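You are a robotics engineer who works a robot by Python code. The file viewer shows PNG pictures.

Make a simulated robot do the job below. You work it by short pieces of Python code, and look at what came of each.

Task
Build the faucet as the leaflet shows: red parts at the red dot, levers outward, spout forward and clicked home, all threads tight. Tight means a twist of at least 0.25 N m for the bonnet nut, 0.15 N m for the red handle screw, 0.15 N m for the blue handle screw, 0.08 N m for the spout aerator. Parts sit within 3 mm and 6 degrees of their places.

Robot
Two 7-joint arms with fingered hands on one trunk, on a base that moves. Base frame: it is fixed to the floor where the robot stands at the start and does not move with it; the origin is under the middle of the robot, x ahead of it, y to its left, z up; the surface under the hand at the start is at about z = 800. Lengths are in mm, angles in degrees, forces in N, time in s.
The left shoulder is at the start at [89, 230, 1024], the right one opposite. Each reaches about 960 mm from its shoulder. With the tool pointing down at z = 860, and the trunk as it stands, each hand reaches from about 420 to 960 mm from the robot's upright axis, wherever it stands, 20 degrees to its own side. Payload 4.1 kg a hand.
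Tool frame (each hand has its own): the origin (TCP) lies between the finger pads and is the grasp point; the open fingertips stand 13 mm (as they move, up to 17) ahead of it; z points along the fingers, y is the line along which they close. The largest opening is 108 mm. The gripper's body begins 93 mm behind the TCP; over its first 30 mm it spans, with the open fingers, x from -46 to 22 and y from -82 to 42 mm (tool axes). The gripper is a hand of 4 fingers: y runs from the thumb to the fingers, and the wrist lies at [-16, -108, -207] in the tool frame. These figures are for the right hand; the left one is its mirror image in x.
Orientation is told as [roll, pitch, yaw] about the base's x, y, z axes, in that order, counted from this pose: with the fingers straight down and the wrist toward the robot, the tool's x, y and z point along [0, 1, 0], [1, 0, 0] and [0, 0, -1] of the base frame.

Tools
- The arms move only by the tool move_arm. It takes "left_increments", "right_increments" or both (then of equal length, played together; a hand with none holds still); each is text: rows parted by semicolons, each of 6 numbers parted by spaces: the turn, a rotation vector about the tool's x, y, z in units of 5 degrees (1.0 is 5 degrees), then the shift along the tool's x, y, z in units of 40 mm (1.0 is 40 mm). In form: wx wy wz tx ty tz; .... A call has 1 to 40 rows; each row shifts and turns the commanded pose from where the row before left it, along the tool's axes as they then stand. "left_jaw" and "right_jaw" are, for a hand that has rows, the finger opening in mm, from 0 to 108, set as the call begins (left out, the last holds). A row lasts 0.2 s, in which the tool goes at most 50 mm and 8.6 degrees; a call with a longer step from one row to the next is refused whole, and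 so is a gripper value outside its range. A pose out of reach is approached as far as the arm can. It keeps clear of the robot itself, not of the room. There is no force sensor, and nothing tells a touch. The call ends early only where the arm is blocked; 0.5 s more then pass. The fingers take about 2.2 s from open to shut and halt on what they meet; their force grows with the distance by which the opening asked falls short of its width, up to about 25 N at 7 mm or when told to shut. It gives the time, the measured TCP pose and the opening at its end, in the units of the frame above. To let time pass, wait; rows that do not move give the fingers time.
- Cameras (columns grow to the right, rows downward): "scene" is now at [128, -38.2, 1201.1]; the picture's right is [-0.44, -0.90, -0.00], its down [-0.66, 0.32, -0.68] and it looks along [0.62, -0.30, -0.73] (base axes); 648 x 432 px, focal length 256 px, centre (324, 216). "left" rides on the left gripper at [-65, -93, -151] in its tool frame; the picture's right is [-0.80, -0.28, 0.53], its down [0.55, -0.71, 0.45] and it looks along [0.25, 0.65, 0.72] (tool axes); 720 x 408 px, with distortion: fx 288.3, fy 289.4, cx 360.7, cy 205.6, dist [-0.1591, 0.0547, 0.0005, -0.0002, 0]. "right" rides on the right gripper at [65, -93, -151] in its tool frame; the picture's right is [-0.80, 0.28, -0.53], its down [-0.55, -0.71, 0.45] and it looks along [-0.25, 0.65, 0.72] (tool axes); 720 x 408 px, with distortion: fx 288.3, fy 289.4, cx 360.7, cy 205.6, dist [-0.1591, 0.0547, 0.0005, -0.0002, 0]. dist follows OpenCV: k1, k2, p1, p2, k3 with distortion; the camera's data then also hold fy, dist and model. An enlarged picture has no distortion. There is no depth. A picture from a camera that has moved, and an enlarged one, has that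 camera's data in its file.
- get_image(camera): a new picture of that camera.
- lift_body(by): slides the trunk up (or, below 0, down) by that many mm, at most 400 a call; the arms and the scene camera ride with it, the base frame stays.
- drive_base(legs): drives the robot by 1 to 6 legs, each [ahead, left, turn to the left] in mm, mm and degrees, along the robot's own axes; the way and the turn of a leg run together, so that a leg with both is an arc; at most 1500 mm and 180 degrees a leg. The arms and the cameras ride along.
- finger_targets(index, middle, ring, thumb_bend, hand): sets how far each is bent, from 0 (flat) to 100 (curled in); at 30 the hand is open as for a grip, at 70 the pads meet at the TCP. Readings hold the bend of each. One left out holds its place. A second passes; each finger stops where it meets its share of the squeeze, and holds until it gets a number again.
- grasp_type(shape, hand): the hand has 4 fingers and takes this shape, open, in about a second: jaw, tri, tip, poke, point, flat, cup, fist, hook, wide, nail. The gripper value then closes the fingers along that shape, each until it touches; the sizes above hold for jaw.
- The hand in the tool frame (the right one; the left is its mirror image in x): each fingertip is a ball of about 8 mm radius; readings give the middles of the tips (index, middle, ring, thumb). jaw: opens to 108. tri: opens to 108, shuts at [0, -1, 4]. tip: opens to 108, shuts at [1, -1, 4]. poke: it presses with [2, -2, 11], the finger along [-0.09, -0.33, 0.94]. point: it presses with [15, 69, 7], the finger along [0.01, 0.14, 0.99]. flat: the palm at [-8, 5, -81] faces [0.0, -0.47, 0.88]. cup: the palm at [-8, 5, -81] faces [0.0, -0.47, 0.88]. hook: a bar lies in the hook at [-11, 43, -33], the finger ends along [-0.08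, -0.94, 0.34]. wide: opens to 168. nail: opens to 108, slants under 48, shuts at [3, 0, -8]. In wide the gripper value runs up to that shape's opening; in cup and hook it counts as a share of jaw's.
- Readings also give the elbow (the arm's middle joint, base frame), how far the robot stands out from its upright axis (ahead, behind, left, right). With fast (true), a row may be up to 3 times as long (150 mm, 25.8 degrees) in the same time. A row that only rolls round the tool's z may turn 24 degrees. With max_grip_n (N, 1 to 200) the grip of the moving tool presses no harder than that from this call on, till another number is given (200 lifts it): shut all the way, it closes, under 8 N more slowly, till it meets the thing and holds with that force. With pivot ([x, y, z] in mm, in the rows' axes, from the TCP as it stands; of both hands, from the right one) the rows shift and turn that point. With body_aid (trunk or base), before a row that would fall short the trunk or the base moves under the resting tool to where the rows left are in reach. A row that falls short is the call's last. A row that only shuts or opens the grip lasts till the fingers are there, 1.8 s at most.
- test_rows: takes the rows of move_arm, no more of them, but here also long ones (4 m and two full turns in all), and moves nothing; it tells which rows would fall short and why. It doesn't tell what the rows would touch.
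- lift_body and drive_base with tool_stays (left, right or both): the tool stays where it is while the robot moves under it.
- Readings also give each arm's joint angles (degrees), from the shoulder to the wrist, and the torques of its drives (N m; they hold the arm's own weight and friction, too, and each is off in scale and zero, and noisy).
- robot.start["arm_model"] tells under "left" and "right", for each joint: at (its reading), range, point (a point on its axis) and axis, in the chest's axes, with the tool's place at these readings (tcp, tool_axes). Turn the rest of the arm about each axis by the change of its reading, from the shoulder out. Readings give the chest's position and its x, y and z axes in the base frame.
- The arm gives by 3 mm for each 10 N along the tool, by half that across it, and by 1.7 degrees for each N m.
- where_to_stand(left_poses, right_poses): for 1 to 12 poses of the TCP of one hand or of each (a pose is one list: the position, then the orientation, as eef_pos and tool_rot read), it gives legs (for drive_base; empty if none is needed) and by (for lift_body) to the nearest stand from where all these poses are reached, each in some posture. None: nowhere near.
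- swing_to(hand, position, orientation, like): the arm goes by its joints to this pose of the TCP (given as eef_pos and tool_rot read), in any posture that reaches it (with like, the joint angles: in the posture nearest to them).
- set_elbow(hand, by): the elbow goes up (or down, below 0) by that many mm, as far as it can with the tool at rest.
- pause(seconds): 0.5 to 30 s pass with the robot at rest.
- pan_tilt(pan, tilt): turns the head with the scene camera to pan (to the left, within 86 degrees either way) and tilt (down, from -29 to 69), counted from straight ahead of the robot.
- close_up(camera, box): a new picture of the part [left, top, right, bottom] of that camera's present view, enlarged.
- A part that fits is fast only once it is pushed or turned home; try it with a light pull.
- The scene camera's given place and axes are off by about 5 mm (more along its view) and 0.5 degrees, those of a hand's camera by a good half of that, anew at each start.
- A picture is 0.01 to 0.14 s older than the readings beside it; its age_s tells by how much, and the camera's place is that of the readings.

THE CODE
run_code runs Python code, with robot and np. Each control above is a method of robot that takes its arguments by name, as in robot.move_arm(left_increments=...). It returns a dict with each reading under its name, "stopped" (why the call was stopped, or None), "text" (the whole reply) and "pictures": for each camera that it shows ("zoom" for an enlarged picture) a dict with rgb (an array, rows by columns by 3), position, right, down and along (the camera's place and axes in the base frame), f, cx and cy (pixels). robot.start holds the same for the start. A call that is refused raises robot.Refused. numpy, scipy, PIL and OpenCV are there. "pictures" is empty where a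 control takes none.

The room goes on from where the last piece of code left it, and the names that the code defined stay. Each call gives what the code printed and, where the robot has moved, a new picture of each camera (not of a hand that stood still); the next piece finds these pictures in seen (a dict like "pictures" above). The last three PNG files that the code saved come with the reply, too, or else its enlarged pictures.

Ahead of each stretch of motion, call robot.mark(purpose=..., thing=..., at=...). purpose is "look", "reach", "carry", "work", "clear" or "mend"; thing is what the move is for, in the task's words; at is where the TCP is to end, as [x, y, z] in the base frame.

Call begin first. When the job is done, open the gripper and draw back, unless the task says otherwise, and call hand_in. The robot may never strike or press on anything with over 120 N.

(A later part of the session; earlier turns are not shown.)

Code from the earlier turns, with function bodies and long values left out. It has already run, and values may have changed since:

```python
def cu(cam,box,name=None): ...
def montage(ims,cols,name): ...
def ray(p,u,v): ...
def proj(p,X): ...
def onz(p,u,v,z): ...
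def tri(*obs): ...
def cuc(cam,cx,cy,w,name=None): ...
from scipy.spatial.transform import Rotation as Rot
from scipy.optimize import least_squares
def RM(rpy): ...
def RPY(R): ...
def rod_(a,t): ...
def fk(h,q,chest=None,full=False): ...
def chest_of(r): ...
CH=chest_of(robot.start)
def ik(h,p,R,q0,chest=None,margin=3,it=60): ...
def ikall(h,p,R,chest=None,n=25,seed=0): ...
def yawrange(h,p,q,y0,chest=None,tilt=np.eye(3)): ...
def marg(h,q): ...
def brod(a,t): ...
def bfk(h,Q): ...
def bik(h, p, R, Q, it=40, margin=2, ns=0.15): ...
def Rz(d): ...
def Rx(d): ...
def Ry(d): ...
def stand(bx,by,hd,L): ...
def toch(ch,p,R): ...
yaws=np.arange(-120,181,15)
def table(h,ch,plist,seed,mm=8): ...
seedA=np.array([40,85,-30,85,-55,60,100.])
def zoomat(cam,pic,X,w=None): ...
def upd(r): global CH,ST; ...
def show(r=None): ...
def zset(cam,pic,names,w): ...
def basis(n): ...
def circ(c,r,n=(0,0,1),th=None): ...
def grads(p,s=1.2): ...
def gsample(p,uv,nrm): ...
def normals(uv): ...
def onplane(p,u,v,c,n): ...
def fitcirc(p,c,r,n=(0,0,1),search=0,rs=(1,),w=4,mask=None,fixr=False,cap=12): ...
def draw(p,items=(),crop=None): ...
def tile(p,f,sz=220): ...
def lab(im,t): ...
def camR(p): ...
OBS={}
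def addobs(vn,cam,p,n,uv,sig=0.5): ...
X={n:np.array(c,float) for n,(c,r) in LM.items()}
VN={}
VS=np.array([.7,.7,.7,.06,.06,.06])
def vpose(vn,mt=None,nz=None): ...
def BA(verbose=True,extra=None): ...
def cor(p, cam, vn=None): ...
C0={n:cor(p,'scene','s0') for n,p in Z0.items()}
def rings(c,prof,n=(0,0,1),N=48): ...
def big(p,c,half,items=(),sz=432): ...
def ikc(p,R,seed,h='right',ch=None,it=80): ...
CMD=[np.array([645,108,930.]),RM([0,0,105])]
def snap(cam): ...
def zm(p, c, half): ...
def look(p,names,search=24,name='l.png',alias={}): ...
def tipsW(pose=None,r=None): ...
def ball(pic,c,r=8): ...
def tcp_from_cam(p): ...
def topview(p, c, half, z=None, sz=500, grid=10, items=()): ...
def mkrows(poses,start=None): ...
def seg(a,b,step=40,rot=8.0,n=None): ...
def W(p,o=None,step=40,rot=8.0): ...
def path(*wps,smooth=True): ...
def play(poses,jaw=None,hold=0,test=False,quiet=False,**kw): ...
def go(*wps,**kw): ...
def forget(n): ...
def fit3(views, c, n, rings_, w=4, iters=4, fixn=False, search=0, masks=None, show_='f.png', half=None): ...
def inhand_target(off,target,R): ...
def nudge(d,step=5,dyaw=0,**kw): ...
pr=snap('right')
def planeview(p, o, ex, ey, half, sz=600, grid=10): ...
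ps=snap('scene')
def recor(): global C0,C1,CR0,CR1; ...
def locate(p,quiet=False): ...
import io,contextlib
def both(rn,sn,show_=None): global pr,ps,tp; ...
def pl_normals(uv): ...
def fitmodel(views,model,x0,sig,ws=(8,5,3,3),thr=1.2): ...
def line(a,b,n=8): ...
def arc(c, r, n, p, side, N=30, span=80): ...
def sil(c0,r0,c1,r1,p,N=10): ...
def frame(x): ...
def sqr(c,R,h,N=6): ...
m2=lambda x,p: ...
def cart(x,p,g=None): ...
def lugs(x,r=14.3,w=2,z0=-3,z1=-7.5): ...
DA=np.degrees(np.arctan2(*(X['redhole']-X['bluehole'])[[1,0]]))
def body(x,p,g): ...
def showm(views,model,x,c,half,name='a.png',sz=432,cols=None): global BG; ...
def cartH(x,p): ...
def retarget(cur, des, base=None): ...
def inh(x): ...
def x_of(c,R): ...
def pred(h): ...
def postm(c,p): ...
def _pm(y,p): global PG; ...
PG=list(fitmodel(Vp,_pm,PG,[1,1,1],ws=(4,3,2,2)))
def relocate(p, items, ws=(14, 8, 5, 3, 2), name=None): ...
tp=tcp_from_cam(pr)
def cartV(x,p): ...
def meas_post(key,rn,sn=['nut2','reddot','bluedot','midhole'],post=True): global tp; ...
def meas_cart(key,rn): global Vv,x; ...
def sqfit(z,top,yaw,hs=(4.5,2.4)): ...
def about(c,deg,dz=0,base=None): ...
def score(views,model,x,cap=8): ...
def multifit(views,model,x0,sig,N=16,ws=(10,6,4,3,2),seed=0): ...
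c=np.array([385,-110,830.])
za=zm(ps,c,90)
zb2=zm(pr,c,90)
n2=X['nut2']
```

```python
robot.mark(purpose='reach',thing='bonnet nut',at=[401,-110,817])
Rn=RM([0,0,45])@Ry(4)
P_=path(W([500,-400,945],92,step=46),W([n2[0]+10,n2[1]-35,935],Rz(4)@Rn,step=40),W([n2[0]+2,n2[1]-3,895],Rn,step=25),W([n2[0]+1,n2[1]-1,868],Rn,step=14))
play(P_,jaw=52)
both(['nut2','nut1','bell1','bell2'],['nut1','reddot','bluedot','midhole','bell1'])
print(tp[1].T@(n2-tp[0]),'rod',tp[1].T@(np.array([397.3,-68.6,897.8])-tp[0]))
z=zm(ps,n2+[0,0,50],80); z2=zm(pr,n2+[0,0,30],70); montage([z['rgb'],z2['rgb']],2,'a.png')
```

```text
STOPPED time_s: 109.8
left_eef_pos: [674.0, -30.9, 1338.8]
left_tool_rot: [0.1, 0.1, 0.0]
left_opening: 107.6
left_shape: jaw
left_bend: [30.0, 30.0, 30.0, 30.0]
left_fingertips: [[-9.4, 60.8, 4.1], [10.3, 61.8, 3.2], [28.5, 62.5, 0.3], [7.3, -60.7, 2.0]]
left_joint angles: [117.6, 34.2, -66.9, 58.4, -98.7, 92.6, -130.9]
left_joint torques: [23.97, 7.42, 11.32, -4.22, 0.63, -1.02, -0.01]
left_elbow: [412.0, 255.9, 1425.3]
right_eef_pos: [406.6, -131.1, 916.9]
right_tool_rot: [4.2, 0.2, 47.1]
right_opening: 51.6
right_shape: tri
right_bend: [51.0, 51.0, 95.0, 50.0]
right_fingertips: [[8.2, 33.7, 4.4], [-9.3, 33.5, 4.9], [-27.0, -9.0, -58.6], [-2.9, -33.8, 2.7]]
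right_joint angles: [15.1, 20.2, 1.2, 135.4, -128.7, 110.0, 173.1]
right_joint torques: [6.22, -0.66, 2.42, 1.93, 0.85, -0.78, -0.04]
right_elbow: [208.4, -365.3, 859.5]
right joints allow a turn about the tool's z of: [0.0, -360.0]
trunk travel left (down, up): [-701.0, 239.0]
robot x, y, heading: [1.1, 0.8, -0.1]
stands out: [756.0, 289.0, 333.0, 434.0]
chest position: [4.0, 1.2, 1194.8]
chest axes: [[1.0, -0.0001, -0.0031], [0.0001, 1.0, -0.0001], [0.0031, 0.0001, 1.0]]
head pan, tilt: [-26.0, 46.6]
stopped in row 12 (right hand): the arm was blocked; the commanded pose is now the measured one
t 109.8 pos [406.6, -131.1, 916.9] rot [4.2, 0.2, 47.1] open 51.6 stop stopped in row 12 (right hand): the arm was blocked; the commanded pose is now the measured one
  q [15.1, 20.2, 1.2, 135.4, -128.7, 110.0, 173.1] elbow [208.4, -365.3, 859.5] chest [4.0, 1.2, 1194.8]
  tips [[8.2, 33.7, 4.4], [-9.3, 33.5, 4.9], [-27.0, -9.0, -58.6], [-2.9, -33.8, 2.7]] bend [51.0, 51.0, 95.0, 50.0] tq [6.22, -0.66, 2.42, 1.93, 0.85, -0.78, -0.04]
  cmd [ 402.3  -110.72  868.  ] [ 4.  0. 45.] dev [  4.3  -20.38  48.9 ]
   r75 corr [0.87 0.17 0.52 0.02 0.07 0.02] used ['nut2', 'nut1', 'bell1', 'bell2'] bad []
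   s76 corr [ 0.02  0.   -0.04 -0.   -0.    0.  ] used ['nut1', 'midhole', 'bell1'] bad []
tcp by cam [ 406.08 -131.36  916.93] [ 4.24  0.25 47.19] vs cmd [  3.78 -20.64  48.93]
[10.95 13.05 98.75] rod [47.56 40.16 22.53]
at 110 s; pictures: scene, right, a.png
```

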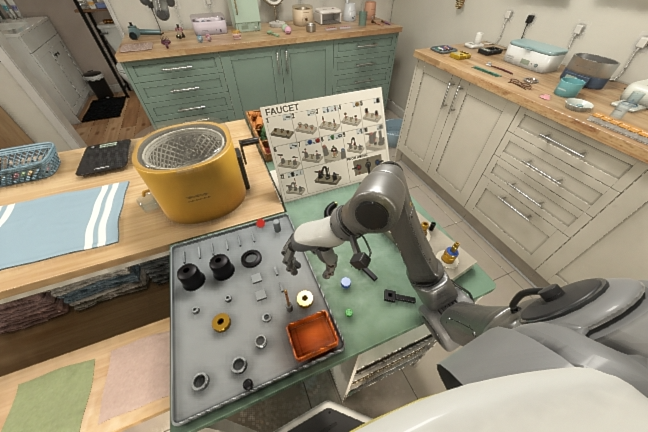

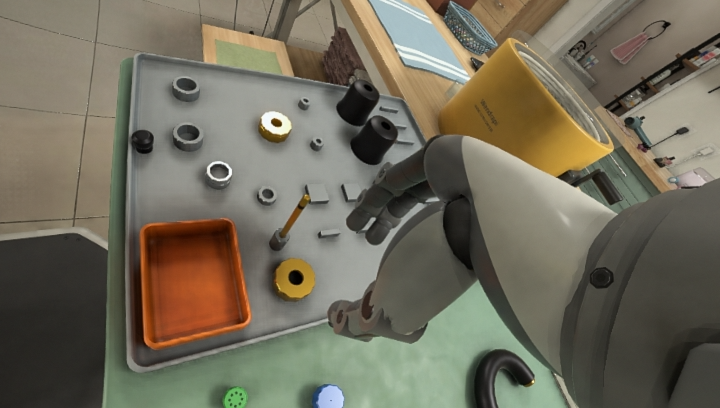

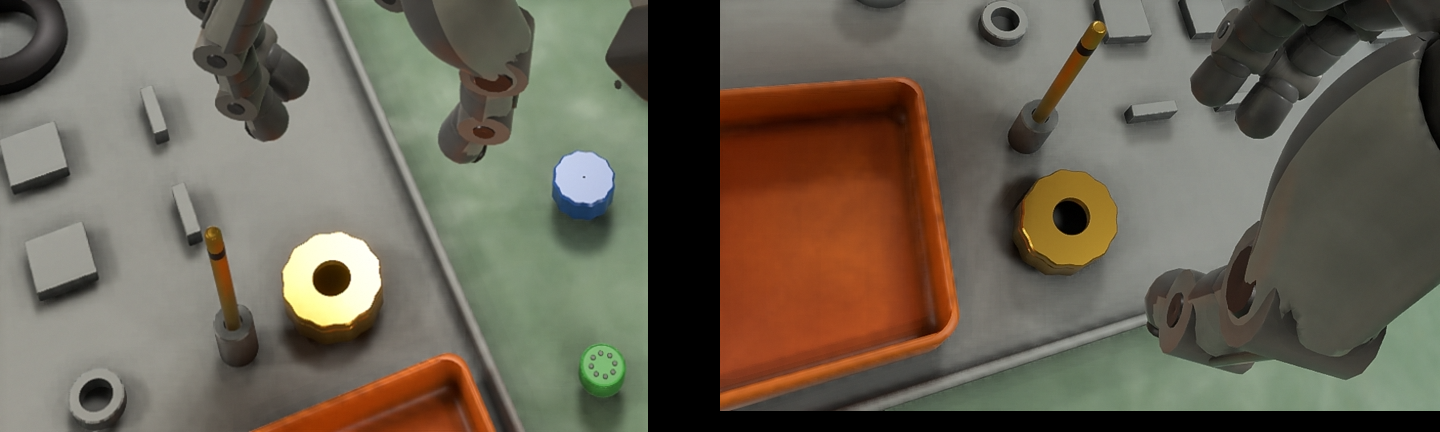

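```python
CMD[0],CMD[1]=np.array(ST['right_eef_pos']),RM(ST['right_tool_rot'])
def play(poses,jaw=None,hold=0,test=False,quiet=False,**kw):
    poses=list(poses)+[poses[-1] if poses else tuple(CMD)]*hold
    if test:
        r=robot.test_rows(right_increments=mkrows(poses[:40])); print(r['text']); return r
    for i in range(0,len(poses),40):
        ch=poses[i:i+40]; a=dict(right_increments=mkrows(ch),**kw)
        if jaw is not None and i==0: a['right_jaw']=float(jaw)
        r=upd(robot.move_arm(**a)); CMD[0],CMD[1]=ch[-1][0].copy(),ch[-1][1].copy()
        if r['stopped']:
            CMD[0],CMD[1]=np.array(r['right_eef_pos']),RM(r['right_tool_rot']); show(); raise RuntimeError(r['stopped'])
    if not quiet: show(); print('  cmd',CMD[0],RPY(CMD[1]),'dev',np.array(r['right_eef_pos'])-CMD[0])
    return r
look(ps,['midhole','guidehole','bluedot'],name=None,search=12)
r=robot.test_rows(right_increments='0 0 0 0 0 -0.1'); print([k for k in r if k not in ST])
pk=dict(nut2=(401,-110,817),nut1=(432,82,817),bell1=(574,127,845),lev2=(320,-303,812),bscr=(397,-220,815),green=(327,-189,812),aer=(355,10,815),rod=(397,-69,880),knob=(290,55,818),red=(520,-466,880),redH=(520,-466,930),blue=(330,-485,880),blueH=(330,-485,930))
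def best_elbow_up(h,ch,plist,seeds):
    out=np.zeros((len(plist),len(yaws)))
    P=[];Rr=[]
    for p in plist:
        for y in yaws:
            a,b=toch(ch,p,RM([0,0,y]));P.append(a);Rr.append(b)
    for s in seeds:
        Q,ok,mg,PP=bik(h,np.array(P),np.array(Rr),np.tile(s,(len(P),1)),it=50)
        good=ok&(PP[:,3,2]+ch[0][2]>1030)&(Q[:,5]>12)
        out=np.maximum(out,(mg*good).reshape(out.shape))
    return out
for st in [(0,0,0,200),(0,0,0,350),(-120,0,0,200),(-120,0,0,280),(-170,0,0,200),(-120,50,0,250),(-150,0,10,220)]:
    M=best_elbow_up('right',stand(*st),list(pk.values()),[seedA,[70,60,-90,100,-60,50,120.]])
    print(st,'yaw',yaws[8:])
    for n,o in zip(pk,M): print('  %7s'%n,' '.join('%3d'%v if v else '  .' for v in o[8:]))
```

```text
midhole off [ 0.01 -0.02] True
guidehole off [-0.07  0.05] True
bluedot off [8.41 2.66] False
['every row is in reach', 'right fingertips at the last pose, as now bent (base frame)']
(0, 0, 0, 200) yaw [  0  15  30  45  60  75  90 105 120 135 150 165 180]
     nut2   .   .   .   .   .   .  28  32  36  40  43  40  35
     nut1   .   .   .   .   .   .   .  34  52  49  45  40  34
    bell1   .   .   .   .   .   .  38  44  40  35  29  20   .
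     lev2   .   .   .   .  17  20  24  27  29  30  31  31  30
     bscr   .   .   .   .   .  25  29  33  37  39  41  37  33
    green   .   .   .   .   .  13  18  21  25  27  29  31  31
      aer   .   .   .   .   .   .   .  20  35  39  44  46  40
      rod   .   .   .   .   .   .  15  28  32  36  40  40  35
     knob   .   .   .   .   .   .   .   .  23  34  38  42  41
      red   .   .  42  51  57  58  47  37  29  23  19  17  16
     redH   .   2  36  49  55  54  44  34  26  20  16  14  13
     blue   .   .   .  18  25  32  37  43  43  36  30  26  23
    blueH   .   .  15  19  24  28  31  35  39  31  25  21  18
(0, 0, 0, 350) yaw [  0  15  30  45  60  75  90 105 120 135 150 165 180]
     nut2   .   .   .   .   .  33  45  50  54  58  50  43  38
     nut1   .   .   .   .   .   .  31  47  44  40  36  32  27
    bell1   .   .   .   .  15  28  38  33  28  10   .   .   .
     lev2   .   .   .  33  36  39  42  45  47  48  49  45  40
     bscr   .   .   .   .  32  43  47  51  54  55  48  42  38
    green   .   .   .   .  29  33  37  40  43  46  48  46  41
      aer   .   .   .   .   .   .   .  43  52  53  49  45  41
      rod   .   .   .   .   .   .  32  42  46  50  50  43  38
     knob   .   .   .   .   .   .   .   .  46  47  44  40  35
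      red   .   .  49  64  67  64  52  42  35  29  26  24  24
     redH   .   .  43  58  65  63  51  41  34  28  24  22  22
     blue   .   .   .  40  45  50  54  54  52  46  41  37  35
    blueH   .   .   .  31  39  44  49  50  50  43  38  34  32
(-120, 0, 0, 200) yaw [  0  15  30  45  60  75  90 105 120 135 150 165 180]
     nut2   .   .   .   .   .  30  48  55  54  45  37  32  27
     nut1   .   .   .   .   .   .  38  50  46  42  35  27  20
    bell1   .   .   .   .  19  39  31   9   .   .   .   .   .
     lev2   .   .   .  10  32  37  41  45  47  43  37  32  29
     bscr   .   .   .   .  27  44  50  54  49  41  34  30  26
    green   .   .   .   .   .  31  37  41  45  48  41  35  31
      aer   .   .   .   .   .   .  26  48  55  52  43  37  31
      rod   .   .   .   .   .  22  42  50  54  45  37  31  26
     knob   .   .   .   .   .   .   .  30  47  52  49  42  36
      red   .  20  42  60  59  46  34  23  13   5   2   2   4
     redH   .  10  37  56  56  44  32  21  12   4   2   2   3
     blue   .   6  36  42  48  54  51  41  33  27  23  20  19
    blueH   .  12  32  38  45  50  48  38  29  23  19  16  15
(-120, 0, 0, 280) yaw [  0  15  30  45  60  75  90 105 120 135 150 165 180]
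     nut2   .   .   .   .   .  36  56  62  56  47  39  33  29
     nut1   .   .   .   .   .  19  43  45  41  36  31  24  12
    bell1   .   .   .   2  23  32  15   .   .   .   .   .   .
     lev2   .   .   .  20  41  45  49  53  54  46  40  35  32
     bscr   .   .   .   .  25  52  58  62  52  43  37  32  28
    green   .   .   .   .   .  39  45  49  53  50  43  38  34
      aer   .   .   .   .   .   .  31  54  56  52  45  38  32
      rod   .   .   .   .   .  22  46  56  56  47  39  33  28
     knob   .   .   .   .   .   .   .  36  53  49  45  41  36
      red   .  10  51  63  54  44  32  18   .   .   .   .   .
     redH   .   5  45  63  59  47  35  24  13   .   .   .   5
     blue   .   .  42  48  54  58  56  46  38  32  28  25  24
    blueH   .   .  38  44  50  56  53  43  35  29  25  22  21
(-170, 0, 0, 200) yaw [  0  15  30  45  60  75  90 105 120 135 150 165 180]
     nut2   .   .   .   .   .  39  57  60  49  40  33  27  23
     nut1   .   .   .   .   .  29  46  46  41  36  26   8   .
    bell1   .   .   .  12  28  18   .   .   .   .   .   .   .
     lev2   .   .   .   9  39  45  50  53  47  39  33  29  26
     bscr   .   .   .   .  36  53  59  54  45  37  30  25  22
    green   .   .   .   .   6  39  46  50  53  44  37  32  28
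      aer   .   .   .   .   .   .  38  56  57  47  39  32  26
      rod   .   .   .   .   .  31  48  60  49  40  32  26  21
     knob   .   .   .   .   .   .  16  42  55  52  45  38  32
      red   .  23  44  56  45  33  13   .   .   .   .   .   .
     redH   .  17  39  58  48  36  20   .   .   .   .   .   .
     blue   .   8  42  50  56  55  47  37  29  23  20  18  17
    blueH   .   6  40  48  53  51  43  34  26  20  16  14  13
(-120, 50, 0, 250) yaw [  0  15  30  45  60  75  90 105 120 135 150 165 180]
     nut2   .   .   .   .   8  43  54  58  53  44  37  32  28
     nut1   .   .   .   .   .   .  44  54  50  45  36  29  22
    bell1   .   .   .   .  24  43  33  14   .   .   .   .   .
     lev2   .   .   .  28  41  46  50  52  50  43  37  33  30
     bscr   .   .   .  13  45  52  57  58  48  40  34  30  27
    green   .   .   .   .  21  39  43  48  50  47  41  36  32
      aer   .   .   .   .   .   .  35  52  57  52  44  37  32
      rod   .   .   .   .   .  30  46  53  53  44  37  31  27
     knob   .   .   .   .   .   .   .  38  48  52  49  42  37
      red   .  38  56  57  47  35  20   .   .   .   .   .   .
     redH   .  30  51  61  51  39  26  10   .   .   .   .   .
     blue   .   .  46  53  57  53  48  39  32  26  23  22  21
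    blueH   .   .  41  46  51  50  46  36  29  23  20  18  18
(-150, 0, 10, 220) yaw [  0  15  30  45  60  75  90 105 120 135 150 165 180]
     nut2   .   .   .   .   .  35  49  54  57  47  39  33  29
     nut1   .   .   .   .   .   .  39  58  58  47  37  29  23
    bell1   .   .   .   .  22  40  37  21   .   .   .   .   .
     lev2   .   .   .   7  33  38  43  47  48  47  40  35  31
     bscr   .   .   .   .  24  45  51  54  52  43  36  31  28
    green   .   .   .   .   .  33  37  42  45  48  43  37  33
      aer   .   .   .   .   .   .  28  48  55  54  45  38  33
      rod   .   .   .   .   .  21  42  49  53  47  38  32  27
     knob   .   .   .   .   .   .   .  30  46  51  51  44  37
      red   .  30  53  59  60  48  35  23  13   3   .   2   6
     redH   .  18  47  55  59  46  33  22  12   5   2   2   4
     blue   .   .   .  33  37  45  50  46  37  31  26  23  21
    blueH   .   .   .  29  32  35  44  42  34  27  22  18  17
at 110 s; pictures: scene, 691_zoom.png, 692_zoom.png, 693_zoom.png
```

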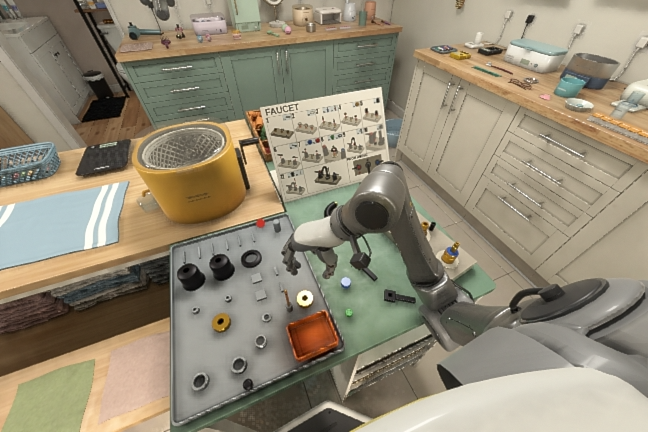

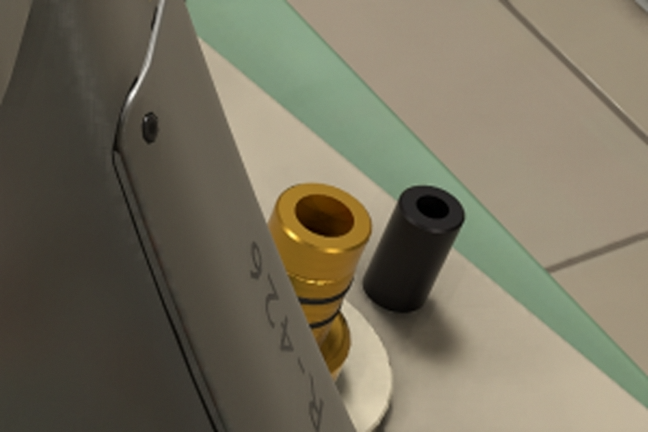

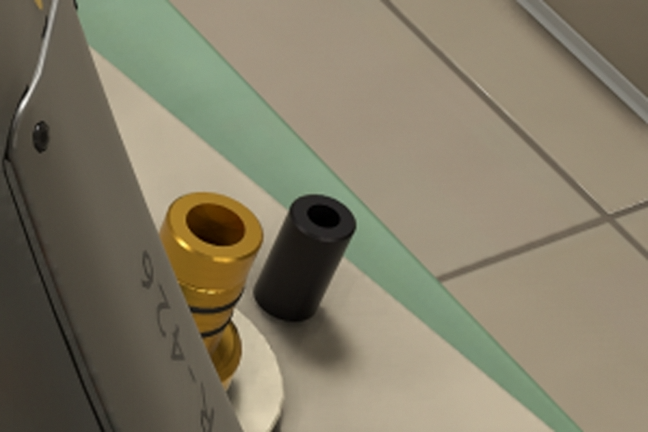

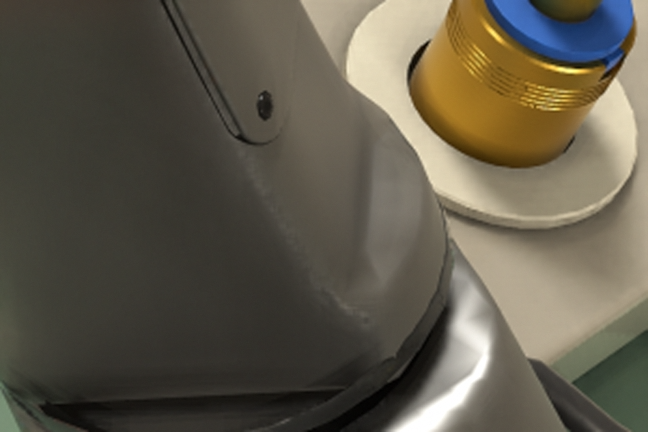

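```python
ch=stand(0,0,0,320)
for z in (817,900,980):
    for s in ([56,62,-103,125,5,-55,75],[90,50,-130,125,-20,-40,110],[20,70,-60,125,60,-60,20]):
        print(z,*ikc([401,-110,z],Rn,s,ch=ch))
q0=np.array(ST['right_joint angles']); q1=ikc([410,-125,960],Rn,[56,62,-103,125,5,-55,75],ch=ch)[0]
for s in np.linspace(0,1,9):
    p,R,P,_=fk('right',q0+(q1-q0)*s,ch,True); print(p.round(0),RPY(R).round(0),'wrist',P[5].round(0),'elbow',P[3].round(0))
```

```text
817 [ 30.26  54.56 -85.52 125.21   4.88 -45.02  57.84] True 18.790616478934012 [ 247.21 -518.56 1114.08]
817 [ 35.15  55.44 -91.57 124.6    1.54 -43.36  64.5 ] True 19.402645328340384 [ 267.25 -518.24 1131.62]
817 [ 13.86  47.56 -64.51 126.72  14.78 -52.89  34.96] True 17.275383102770604 [ 172.35 -498.51 1049.24]
900 [ 40.73  60.51 -88.98 137.28   9.92 -51.1   62.88] True 6.715687613918675 [ 281.45 -533.6  1174.69]
900 [ 45.67  61.17 -94.95 136.78   7.03 -49.18  68.23] True 7.2231078052694215 [ 297.18 -531.44 1193.63]
900 [ 23.3   54.25 -67.38 138.52  18.84 -59.96  43.72] True 5.477728732536804 [ 218.71 -523.18 1099.65]
980 [  87.37   61.72 -132.62  142.     -6.82  -41.55  104.06] True 2.0 [ 379.87 -483.41 1377.25]
980 [  87.37   61.72 -132.62  142.     -6.82  -41.55  104.06] True 2.0 [ 379.87 -483.41 1377.25]
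980 [  87.37   61.72 -132.62  142.     -6.82  -41.55  104.06] True 2.0 [ 379.87 -483.41 1377.25]
[ 405. -131. 1039.] [ 4. -0. 47.] wrist [ 353. -231. 1245.] elbow [ 207. -366.  977.]
[ 367.  -43. 1086.] [ -4. -15.  80.] wrist [ 340. -198. 1260.] elbow [ 246. -390. 1006.]
[ 294.   11. 1130.] [-10. -27. 106.] wrist [ 328. -176. 1266.] elbow [ 280. -413. 1039.]
[ 231.   32. 1175.] [-10. -39. 121.] wrist [ 323. -163. 1266.] elbow [ 308. -435. 1077.]
[ 211.   45. 1213.] [ -3. -51. 118.] wrist [ 324. -155. 1259.] elbow [ 328. -457. 1119.]
[ 243.   62. 1217.] [ 15. -54.  95.] wrist [ 331. -154. 1244.] elbow [ 340. -477. 1163.]
[ 310.   63. 1165.] [ 25. -44.  71.] wrist [ 340. -162. 1221.] elbow [ 345. -497. 1208.]
[ 379.    8. 1064.] [ 19. -24.  56.] wrist [ 350. -185. 1194.] elbow [ 341. -517. 1252.]
[ 410. -125.  960.] [ 4. -0. 45.] wrist [ 355. -223. 1165.] elbow [ 328. -535. 1295.]
at 110 s; pictures: none, as the robot has not moved
```

```python
robot.mark(purpose='mend',thing='bonnet nut',at=[408,-120,935])
upd(robot.lift_body(by=180)); show()
def swing(p,R,like):
    q,ok,mg,E=ikc(p,R,like); print('like',q,ok,mg,E)
    r=upd(robot.swing_to(hand='right',position=list(map(float,p)),orientation=RPY(R).tolist(),like=q.tolist()))
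    CMD[0],CMD[1]=np.array(p,float),np.array(R); show()
    if r['stopped']:
        CMD[0],CMD[1]=np.array(r['right_eef_pos']),RM(r['right_tool_rot']); raise RuntimeError(r['stopped'])
CMD[0]=CMD[0]+[0,0,180]
swing([412,-125,935],Rn,[45,60,-95,132,7,-48,68])
```

```text
t 112.6 pos [407.1, -132.9, 1096.3] rot [4.3, 0.2, 47.2] open 51.6 stop None
  q [15.1, 20.3, 1.3, 135.5, -128.5, 110.2, 173.1] elbow [207.9, -367.3, 1033.4] chest [5.5, -1.2, 1373.1]
  tips [[8.2, 33.7, 4.4], [-9.3, 33.5, 4.9], [-27.0, -9.0, -58.6], [-2.9, -33.8, 2.7]] bend [51.0, 51.0, 95.0, 50.0] tq [9.75, 2.59, 3.43, 2.32, 0.96, -0.64, 0.03]
like [ 35.93  60.77 -84.97 133.36  10.92 -47.4   58.03] True 10.643629034857952 [ 262.64 -539.09 1219.31]
t 116.2 pos [410.9, -124.6, 935.1] rot [4.1, 0.1, 44.8] open 51.6 stop None
  q [35.8, 60.5, -85.3, 133.6, 10.3, -48.1, 58.6] elbow [258.8, -534.2, 1217.9] chest [5.2, -0.5, 1375.5]
  tips [[8.2, 33.7, 4.4], [-9.3, 33.5, 4.9], [-27.0, -9.0, -58.6], [-2.9, -33.8, 2.7]] bend [50.0, 51.0, 95.0, 50.0] tq [10.4, 6.73, 6.33, 4.11, -1.07, 0.53, -0.04]
at 116 s; pictures: scene, right, left
```

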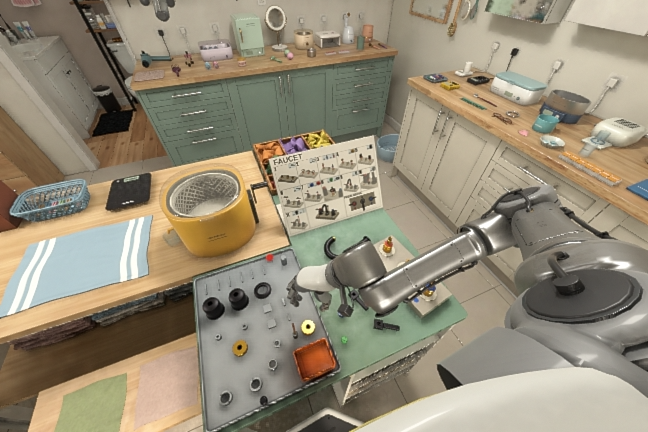

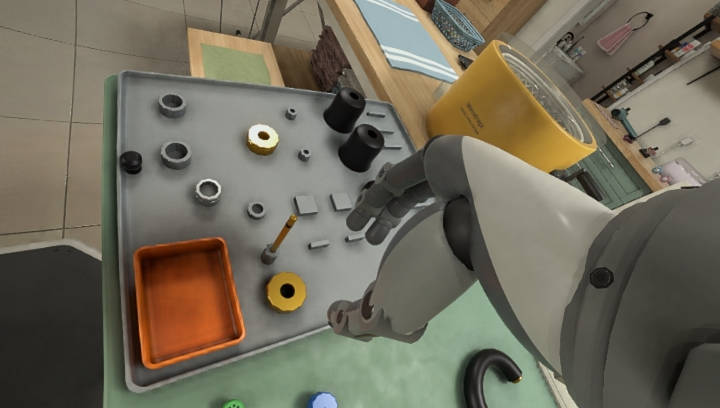

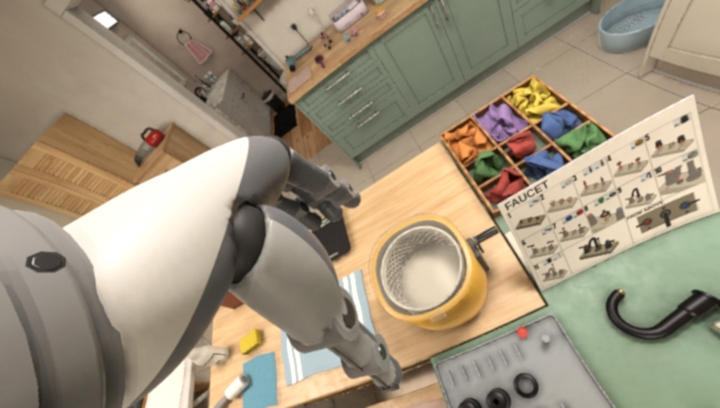

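```python
robot.mark(purpose='reach',thing='bonnet nut',at=[401,-110,817])
go(W([n2[0]+4,n2[1]-4,885],Rn,step=26),W([n2[0]+1.5,n2[1]-1,838],Rn,step=16))
both(['nut2','nut1','bell1','bell2'],['nut1','bell1','bell2','reddot','bluedot','midhole'])
print(tp[1].T@(n2-tp[0]),'rod',tp[1].T@(np.array([397.3,-68.6,897.8])-tp[0]))
z=zm(ps,n2+[0,0,50],80); z2=zm(pr,n2+[0,0,30],70); montage([z['rgb'],z2['rgb']],2,'a.png')
```

```text
t 117.6 pos [402.1, -110.0, 837.5] rot [4.1, 0.3, 44.8] open 51.6 stop None
  q [27.7, 51.9, -85.6, 119.2, 1.8, -41.8, 57.9] elbow [238.0, -509.2, 1155.7] chest [5.1, -1.4, 1375.9]
  tips [[8.2, 33.7, 4.4], [-9.3, 33.5, 4.9], [-27.0, -9.0, -58.6], [-2.9, -33.8, 2.7]] bend [50.0, 51.0, 95.0, 50.0] tq [8.85, 6.56, 6.27, 4.54, -1.13, 0.51, -0.01]
  cmd [ 402.8  -110.72  838.  ] [ 4.  0. 45.] dev [-0.7   0.72 -0.5 ]
   r77 corr [ 0.32 -0.92  0.3  -0.03 -0.04 -0.04] used ['nut2', 'nut1', 'bell1', 'bell2'] bad []
   s78 corr [ 0.04 -0.01 -0.08  0.   -0.    0.  ] used ['nut1', 'bell1', 'bell2', 'reddot', 'midhole'] bad []
tcp by cam [ 401.61 -110.04  838.38] [ 4.14  0.19 44.84] vs cmd [-1.2   0.68  0.38]
[-0.94  0.08 19.16] rod [ 36.63  25.97 -57.01]
at 118 s; pictures: scene, right, a.png
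```

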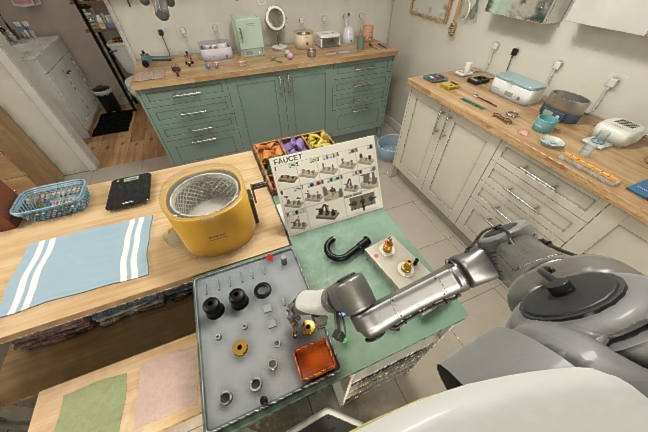

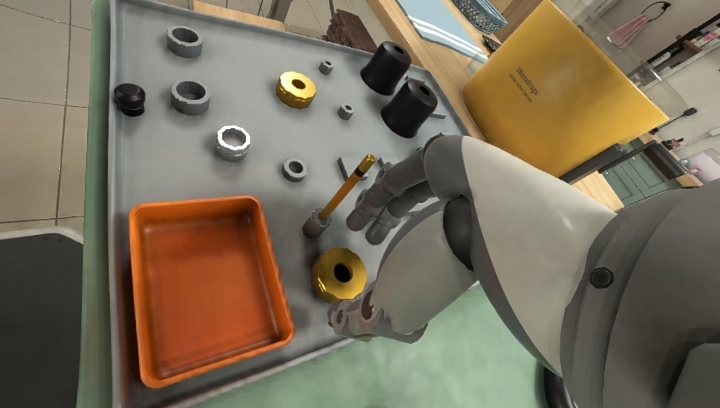

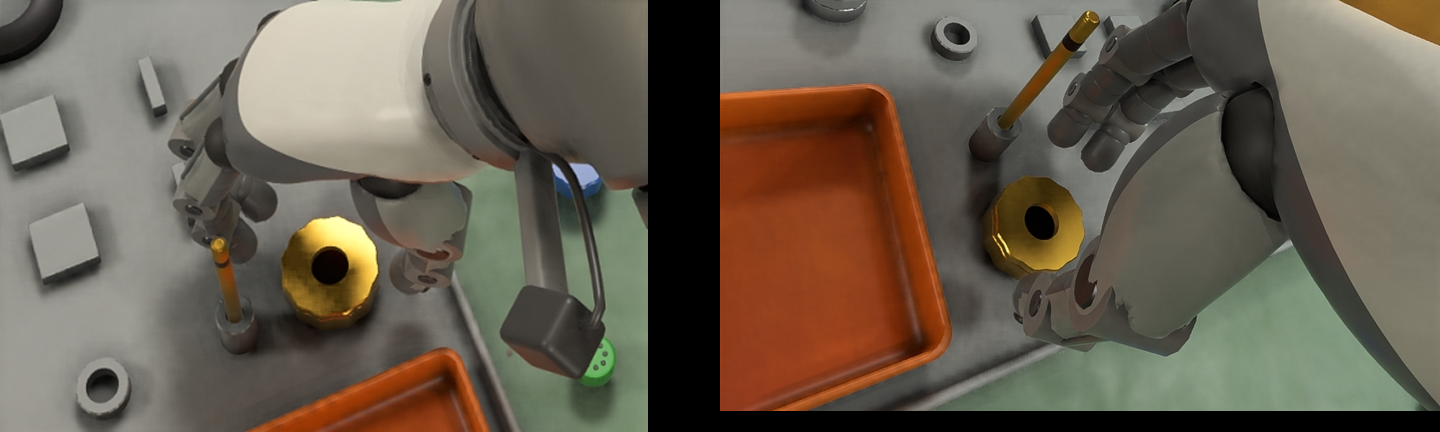

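```python
nudge([-0.3,0.2,-20],step=7,quiet=True)
play([],jaw=0,hold=1,max_grip_n=12)
forget('nut2')
robot.mark(purpose='carry',thing='bonnet nut',at=[330,-485,915])
go(W(CMD[0]+[0,0,16],step=8),W(CMD[0]+[4,-6,70],step=28),W(CMD[0]+[14,-50,115],step=32))
both(['nut1','bell1','bell2'],['nut1','bell1','bell2','reddot','bluedot','midhole'])
def nutm(x,p):
    c,R=frame(x); n=R[:,2]
    th=np.radians(np.arange(0,360,5.)); rr=18.45+.95*(np.abs(np.cos(th*6))**3)
    out=(R@np.stack([rr*np.cos(th),rr*np.sin(th),0*th])).T+c
    return [circ(c,7.47,n,np.linspace(0,2*np.pi,48,endpoint=False)),arc(c-4*n,7.47,n,p,-1,14,50),out]
x0=x_of(tp[0]+tp[1]@[0.3,0,-1.3],Rz(-2)); Vv=[zm(pr,x0[:3],32),zm(ps,x0[:3],32)]
x=multifit(Vv,nutm,x0,np.array([1,1,1,2,2,6]),N=10); showm(Vv,nutm,x,x[:3],30,sz=600); H=inh(x); print(H[0],H[1][:,2])
```

```text
t 119.8 pos [402.1, -111.4, 819.7] rot [4.0, 0.0, 44.9] open 33.8 stop None
  q [26.0, 50.6, -85.1, 115.8, 0.5, -39.5, 57.5] elbow [232.0, -503.0, 1143.9] chest [4.9, -1.1, 1375.9]
  tips [[9.9, 23.1, 3.4], [-8.8, 21.8, 4.9], [-27.6, -8.3, -59.5], [-1.6, -28.1, 3.3]] bend [58.0, 59.0, 95.0, 55.0] tq [7.32, 6.99, 4.32, 3.17, -0.62, 0.27, -0.05]
  cmd [ 402.5  -110.52  818.  ] [ 4.  0. 45.] dev [-0.4  -0.88  1.7 ]
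t 122.3 pos [415.7, -160.4, 933.1] rot [4.1, 0.2, 44.8] open 31.8 stop None
  q [34.6, 65.8, -84.3, 132.9, 11.6, -42.2, 56.4] elbow [242.4, -556.8, 1243.1] chest [5.0, -1.8, 1375.8]
  tips [[10.8, 22.5, 3.7], [-9.4, 21.6, 3.5], [-28.3, -4.8, -70.7], [-2.4, -26.4, 3.2]] bend [59.0, 60.0, 100.0, 56.0] tq [10.32, 7.91, 6.71, 3.6, -1.08, 0.61, -0.01]
  cmd [ 416.5  -160.52  933.  ] [ 4.  0. 45.] dev [-0.8   0.12  0.1 ]
   r79 corr [ 0.73  0.52 -0.44  0.03  0.02 -0.04] used ['nut1', 'bell1', 'bell2'] bad []
   s80 corr [ 0.01  0.01 -0.    0.   -0.    0.  ] used ['nut1', 'bell1', 'bell2', 'bluedot'] bad []
tcp by cam [ 415.69 -160.67  932.74] [ 4.19  0.17 44.83] vs cmd [-0.82 -0.15 -0.26]
  score 7.18 [ 414.03 -159.58  932.83   -0.97    1.28   -3.6 ]
  score 7.17 [ 414.03 -159.58  932.83   -0.93    1.16   -3.48]
  score 7.17 [ 414.04 -159.59  932.81   -0.96    1.18   -3.46]
[ 1.95 -0.4   0.06] [ 0.1   0.   -0.99]
at 122 s; pictures: scene, right, a.png
```

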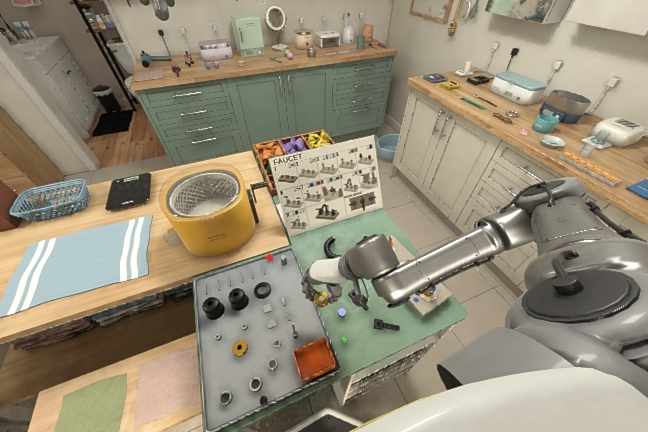

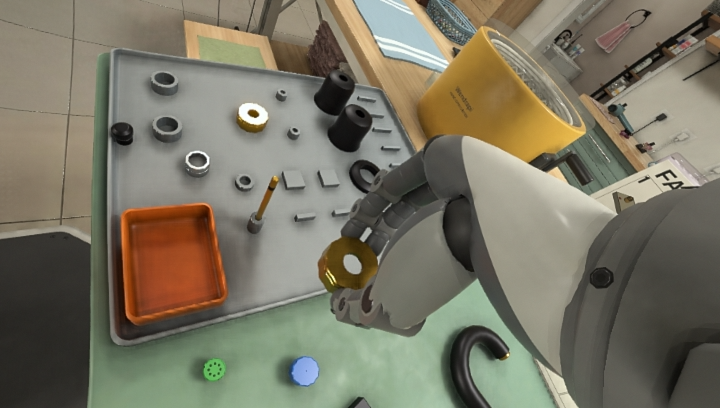

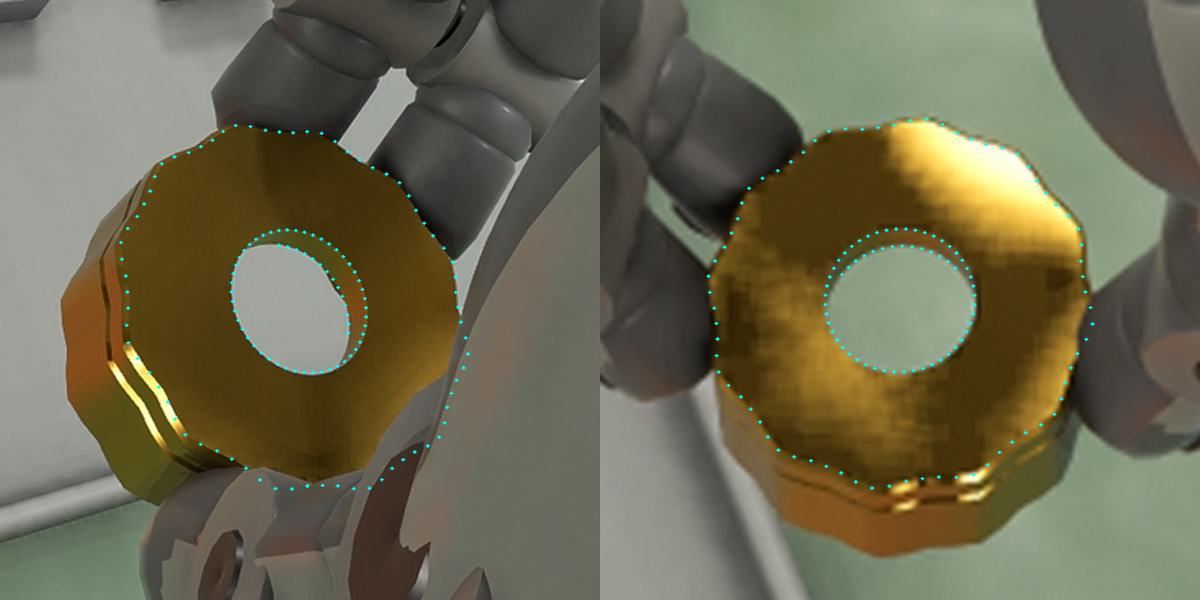

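```python
def pose_for(H,c,yaw_tool):
    # tool pose that holds the part upright at c, with the tool heading yaw_tool
    n=H[1][:,2]; R=RM([0,0,yaw_tool]); a=R@n; rv=np.cross(a,[0,0,1]); s=np.linalg.norm(rv)
    R=Rot.from_rotvec(rv/max(s,1e-9)*np.arctan2(s,a[2])).as_matrix()@R
    return np.array(c,float)-R@H[0],R
def simswing(p,R,like):
    q0=np.array(ST['right_joint angles']); q1=ikc(p,R,like)[0]; print(q1)
    for s in np.linspace(0,1,9):
        p,R,P,_=fk('right',q0+(q1-q0)*s,None,True); print(p.round(0),RPY(R).round(0),'wrist',P[5].round(0),'elbow',P[3].round(0))
pH,RH=pose_for(H,X['bluehole']+[0,0,85],165)
simswing(pH,RH,[20,80,-60,90,-40,75,10])
Q,ok,E=table('right',CH,[X['bluehole']+[0,0,10],X['redhole']+[0,0,10]],[20,80,-60,90,-40,75,30])
for k in (0,1):
    for y,q,o,e in list(zip(yaws,Q[k],ok[k],E[k]))[8::2]: print(y,o,q.round(0),(e+CH[0]).round(0))
```

```text
[ 45.42  83.98 -84.97  94.18 -75.92  82.14  30.81]
[ 414. -160.  936.] [ 4.  0. 45.] wrist [ 359. -257. 1141.] elbow [ 244. -560. 1243.]
[ 452. -153.  959.] [ -3. -11.  57.] wrist [ 376. -278. 1142.] elbow [ 243. -566. 1258.]
[ 467. -151.  979.] [-13. -17.  73.] wrist [ 390. -300. 1143.] elbow [ 242. -572. 1274.]
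[ 462. -160.  987.] [-22. -17.  91.] wrist [ 403. -323. 1144.] elbow [ 239. -578. 1289.]
[ 443. -184.  981.] [-27. -12. 109.] wrist [ 414. -348. 1145.] elbow [ 237. -583. 1305.]
[ 416. -228.  964.] [-26.  -5. 125.] wrist [ 424. -375. 1147.] elbow [ 233. -587. 1320.]
[ 386. -296.  947.] [-20.   1. 140.] wrist [ 432. -405. 1149.] elbow [ 228. -591. 1335.]
[ 358. -384.  939.] [ -8.   3. 154.] wrist [ 439. -439. 1151.] elbow [ 223. -595. 1350.]
[ 331. -483.  952.] [  6.  -0. 165.] wrist [ 445. -475. 1156.] elbow [ 217. -598. 1364.]
0 True [-35.  66. -18. 119.   7. -30.  55.] [ -67. -575. 1244.]
30 True [-25.  84. -37. 111.   3.  -1.  52.] [  17. -616. 1326.]
60 True [ -3.  89. -59.  98. -18.  24.  55.] [  80. -622. 1344.]
90 True [  9.  86. -63.  87. -39.  47.  52.] [ 114. -618. 1324.]
120 True [ 20.  82. -68.  82. -54.  65.  41.] [ 156. -609. 1309.]
150 True [ 31.  79. -76.  82. -69.  75.  28.] [ 197. -598. 1308.]
180 True [ 39.  77. -83.  87. -84.  80.  15.] [ 230. -588. 1314.]
0 True [ 17.  76. -64. 103.   9. -29.  80.] [ 155. -600. 1273.]
30 True [ 31.  79. -83.  88. -18.   6.  91.] [ 194. -600. 1311.]
60 True [ 28.  73. -68.  72. -37.  39.  81.] [ 203. -587. 1273.]
90 True [ 34.  66. -69.  57. -45.  64.  61.] [ 248. -561. 1253.]
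120 True [ 44.  60. -77.  46. -52.  81.  39.] [ 300. -529. 1251.]
150 True [ 51.  56. -86.  43. -61.  89.  18.] [ 338. -501. 1260.]
180 True [ 56.  55. -92.  48. -74.  90.   0.] [ 359. -488. 1277.]
at 122 s; pictures: none, as the robot has not moved
```

```python
swing(pH,RH,[40,82,-80,92,-76,80,28])
p_,R_=pose_for(H,X['bluehole']+[0.3,0.8,34.3+16+6],165)
go(W(p_,R_,step=15))
def stemm(key,p,top=True):
    c=X[key]; n=np.array([0,0,1.])
    return sil(c-[0,0,17],PG[0],c-[0,0,30],PG[0],p,8)+[arc(c+[0,0,3],13.5,n,p,1,24,100),arc(c-[0,0,31.8],15.22,n,p,1,24,75)]
both(['midhole','guidehole'],['nut1','bell1','reddot','bluedot','midhole'])
relocate(pr,[(X['bluehole']-[0,0,10],35,lambda p:stemm('bluehole',p))],ws=(16,10,6,4,3,2),name='b.png'); tp=tcp_from_cam(pr); print(tp[0]-CMD[0])
x0=pred(H); print(x0,X['bluehole']); Vv=[zm(pr,x0[:3],42),zm(ps,x0[:3],42)]
showm(Vv,nutm,x0,x0[:3]-[0,0,12],42,sz=600)
```

```text
like [ 46.05  84.02 -85.86  94.2  -75.68  81.83  30.73] True 33.17206641331394 [ 218.25 -598.1  1365.54]
t 126.4 pos [330.3, -483.6, 951.5] rot [5.7, 0.0, 164.9] open 29.7 stop None
  q [49.1, 85.0, -89.6, 95.6, -74.7, 80.5, 31.0] elbow [217.8, -599.0, 1374.1] chest [6.2, -2.8, 1371.4]
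  tips [[10.6, 22.3, 3.7], [-9.4, 21.6, 3.5], [-28.3, -4.8, -70.7], [-2.4, -26.4, 3.2]] bend [59.0, 60.0, 100.0, 57.0] tq [10.91, 12.55, 6.9, -1.3, 0.98, 0.97, 0.02]
t 127.5 pos [330.8, -483.0, 922.4] rot [5.8, 0.0, 165.0] open 31.4 stop None
  q [47.2, 82.0, -90.0, 92.5, -75.6, 78.5, 30.4] elbow [225.9, -592.4, 1352.2] chest [6.0, -2.9, 1371.4]
  tips [[10.6, 22.3, 3.7], [-9.4, 21.6, 3.5], [-28.3, -4.8, -70.7], [-1.3, -25.5, 3.0]] bend [59.0, 60.0, 100.0, 56.0] tq [10.62, 13.66, 6.52, -1.12, 1.01, 0.8, 0.03]
  cmd [ 330.95 -482.44  923.19] [  5.78  -0.04 165.  ] dev [-0.15 -0.56 -0.79]
   s82 corr [ 0.04 -0.01 -0.06  0.01 -0.    0.  ] used ['nut1', 'bell1', 'reddot', 'bluedot', 'midhole'] bad []
tcp by cam [ 330.77 -483.59  923.75] [  5.82  -0.04 164.97] vs cmd [-0.17 -1.15  0.56]
   r81 corr [-0.79  6.88  0.42  0.01 -1.48  0.01] inl 54 of 60
[-0.67  1.33 -1.11]
[ 330.19 -483.09  922.26   -0.43    1.24  117.27] [ 330.53 -485.22  867.03]
at 127 s; pictures: scene, right, b.png, a.png
```

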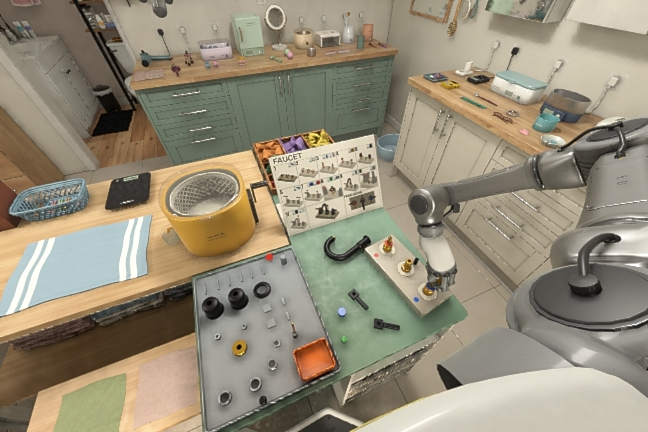

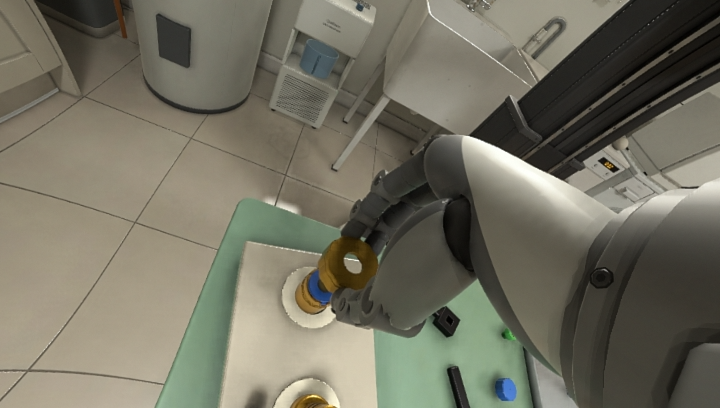

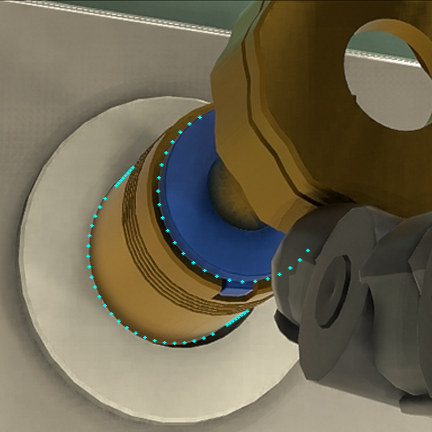

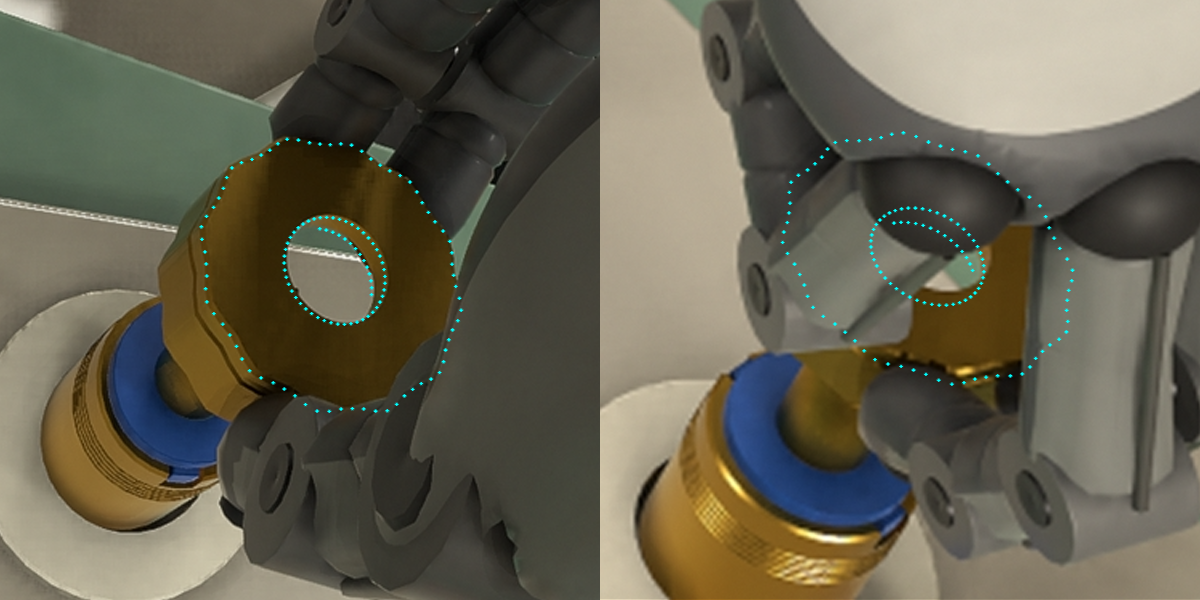

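```python
def rob(e,s): return np.sign(e)*s*np.sqrt(np.log1p((e/s)**2))
def snapedges(q,L,ww,thr=1.0):
    P3=np.concatenate(L); uv=proj(q,P3); nr=np.concatenate([pl_normals(proj(q,l)) for l in L]); ts=np.arange(-ww,ww+.01,.25)
    G=gsample(q,uv[:,None]+ts[None,:,None]*nr[:,None],nr[:,None]); k=(np.minimum(G,12+.15*G)*(1-.35*(ts/ww)**2)).argmax(1)
    h,w=q['rgb'].shape[:2]; ok=(k>0)&(k<len(ts)-1)&(G.max(1)>thr)&(uv[:,0]>ww)&(uv[:,0]<w-ww)&(uv[:,1]>ww)&(uv[:,1]<h-ww)
    return P3,uv+ts[k][:,None]*nr,nr,ok
def fitmodel(views,model,x0,sig,ws=(8,5,3,3),thr=1.2,xp=None):
    x=np.array(x0,float); xp=x.copy() if xp is None else np.array(xp,float); sig=np.array(sig,float)
    for ww in ws:
        D=[(p,)+snapedges(p,model(x,p),ww,thr)[1:] for p in views]; fs=max(.8,ww/3)
        def res(x): return np.concatenate([((proj(p,np.concatenate(model(x,p)))-E)*nr).sum(1)[ok] for p,E,nr,ok in D])
        x=least_squares(lambda x:np.r_[rob(res(x),fs)*.7,(x-xp)/sig],x,x_scale=sig).x
    r=res(x); print('fit',x,'inl',int((abs(r)<1).sum()),'of',len(r)); return x
def multifit(views,model,x0,sig,N=12,ws=(10,6,4,3,2),seed=0):
    rs=np.random.RandomState(seed); out=[]; sig=np.array(sig,float)
    for k in range(N):
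        xs=np.array(x0)+(rs.randn(len(x0))*sig*.8 if k else 0)
        with contextlib.redirect_stdout(io.StringIO()): xx=fitmodel(views,model,xs,sig*1.5,ws=ws,xp=x0)
        out.append((score(views,model,xx),xx))
    out.sort(key=lambda a:-a[0])
    for s,xx in out[:2]: print('  score %.2f'%s,xx)
    return out[0][1]
def relocate(p,items,ws=(12,8,5,3,2),name=None,N=8):
    vn=p['vn']; ks=[k for k in OBS if k[0]==vn]; z0=VN.get(vn,np.zeros(6)).copy() if ks else np.zeros(6); VN[vn]=z0
    zs=[(zm(p,c,h),m) for c,h,m in items]; sg=VS if p['cam']!='scene' else np.array([.25,.25,.25,.03,.03,.03])
    def setz(z):
        t,R=vpose(vn,nz=z)
        for q,_ in zs: q['position']=t; q['right'],q['down'],q['along']=R.T
        return t,R
    out=[]; rs=np.random.RandomState(1)
    for tr in range(1 if len(ks)>1 else N):
        z=z0+(rs.randn(6)*sg*1.2*[1,1,1,0,0,0] if tr else 0)
        for ww in ws:
            setz(z); D=[(q,)+snapedges(q,m(q),ww) for q,m in zs]; fs=max(1,ww/3)
            def res(z):
                setz(z); return np.concatenate([((proj(q,P3)-E)*nr).sum(1)[ok] for q,P3,E,nr,ok in D])
            def f(z):
                e=[rob(res(z),fs)*.4]; t,R=vpose(vn,nz=z)
                for k in ks:
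                    c=(X[k[1]]-t)@R; e.append(rob((c[:2]/c[2]-OBS[k][:2])*np.linalg.norm(c)/.1,3))
                return np.r_[np.concatenate(e),z/sg]
            z=least_squares(f,z,x_scale=sg).x
        r=res(z); out.append((int((abs(r)<1).sum())-((z/sg)**2).sum()*.5,z,int((abs(r)<1).sum()),len(r)))
    _,z,a,b=max(out,key=lambda o:o[0]); setz(z); VN[vn]=z; print('  ',vn,'corr',z,'inl',a,'of',b,[k[1] for k in ks])
    if name: montage([big(q,c,h,[np.concatenate(m(q))])['img'] for (q,m),(c,h,_) in zip(zs,items)],len(zs),name)
DO=(X['redhole']+X['bluehole'])/2; DO[2]=831.2; DR=Rz(DA)
def dk(x,y,z=0): return DO+DR@np.array([x,y,z])
relocate(pr,[(X['bluehole']-[0,0,10],35,lambda p:stemm('bluehole',p)),(X['midhole']-[0,0,45],30,lambda p:[arc(np.r_[X['midhole'][:2],835.2],15.2,[0,0,1],p,-1,20,70)])][:1],name='b.png'); tp=tcp_from_cam(pr); print(tp[0]-CMD[0])
x0=pred(H); print(x0,X['bluehole']); Vv=[zm(pr,x0[:3],42),zm(ps,x0[:3],42)]
x=multifit(Vv[:1],nutm,x0,[.7,.7,.5,2,2,4],N=6)
showm(Vv,nutm,x,x0[:3]-[0,0,12],42,sz=600); print(inh(x)[0],x[:3]-X['bluehole'])
```

```text
r81 corr [ 0.36  0.47  0.09 -0.01  0.01 -0.  ] inl 51 of 61 []
[ 0.23 -0.65  0.65]
[ 331.06 -485.07  923.97   -0.      0.03  116.52] [ 330.53 -485.22  867.03]
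  score 7.05 [ 330.82 -485.12  924.25   -0.74   -0.26  115.98]
  score 7.04 [ 330.81 -485.11  924.27   -0.9    -0.13  115.62]
[ 2.08 -0.19 -0.2 ] [ 0.29  0.11 57.22]
at 127 s; pictures: b.png, a.png
```

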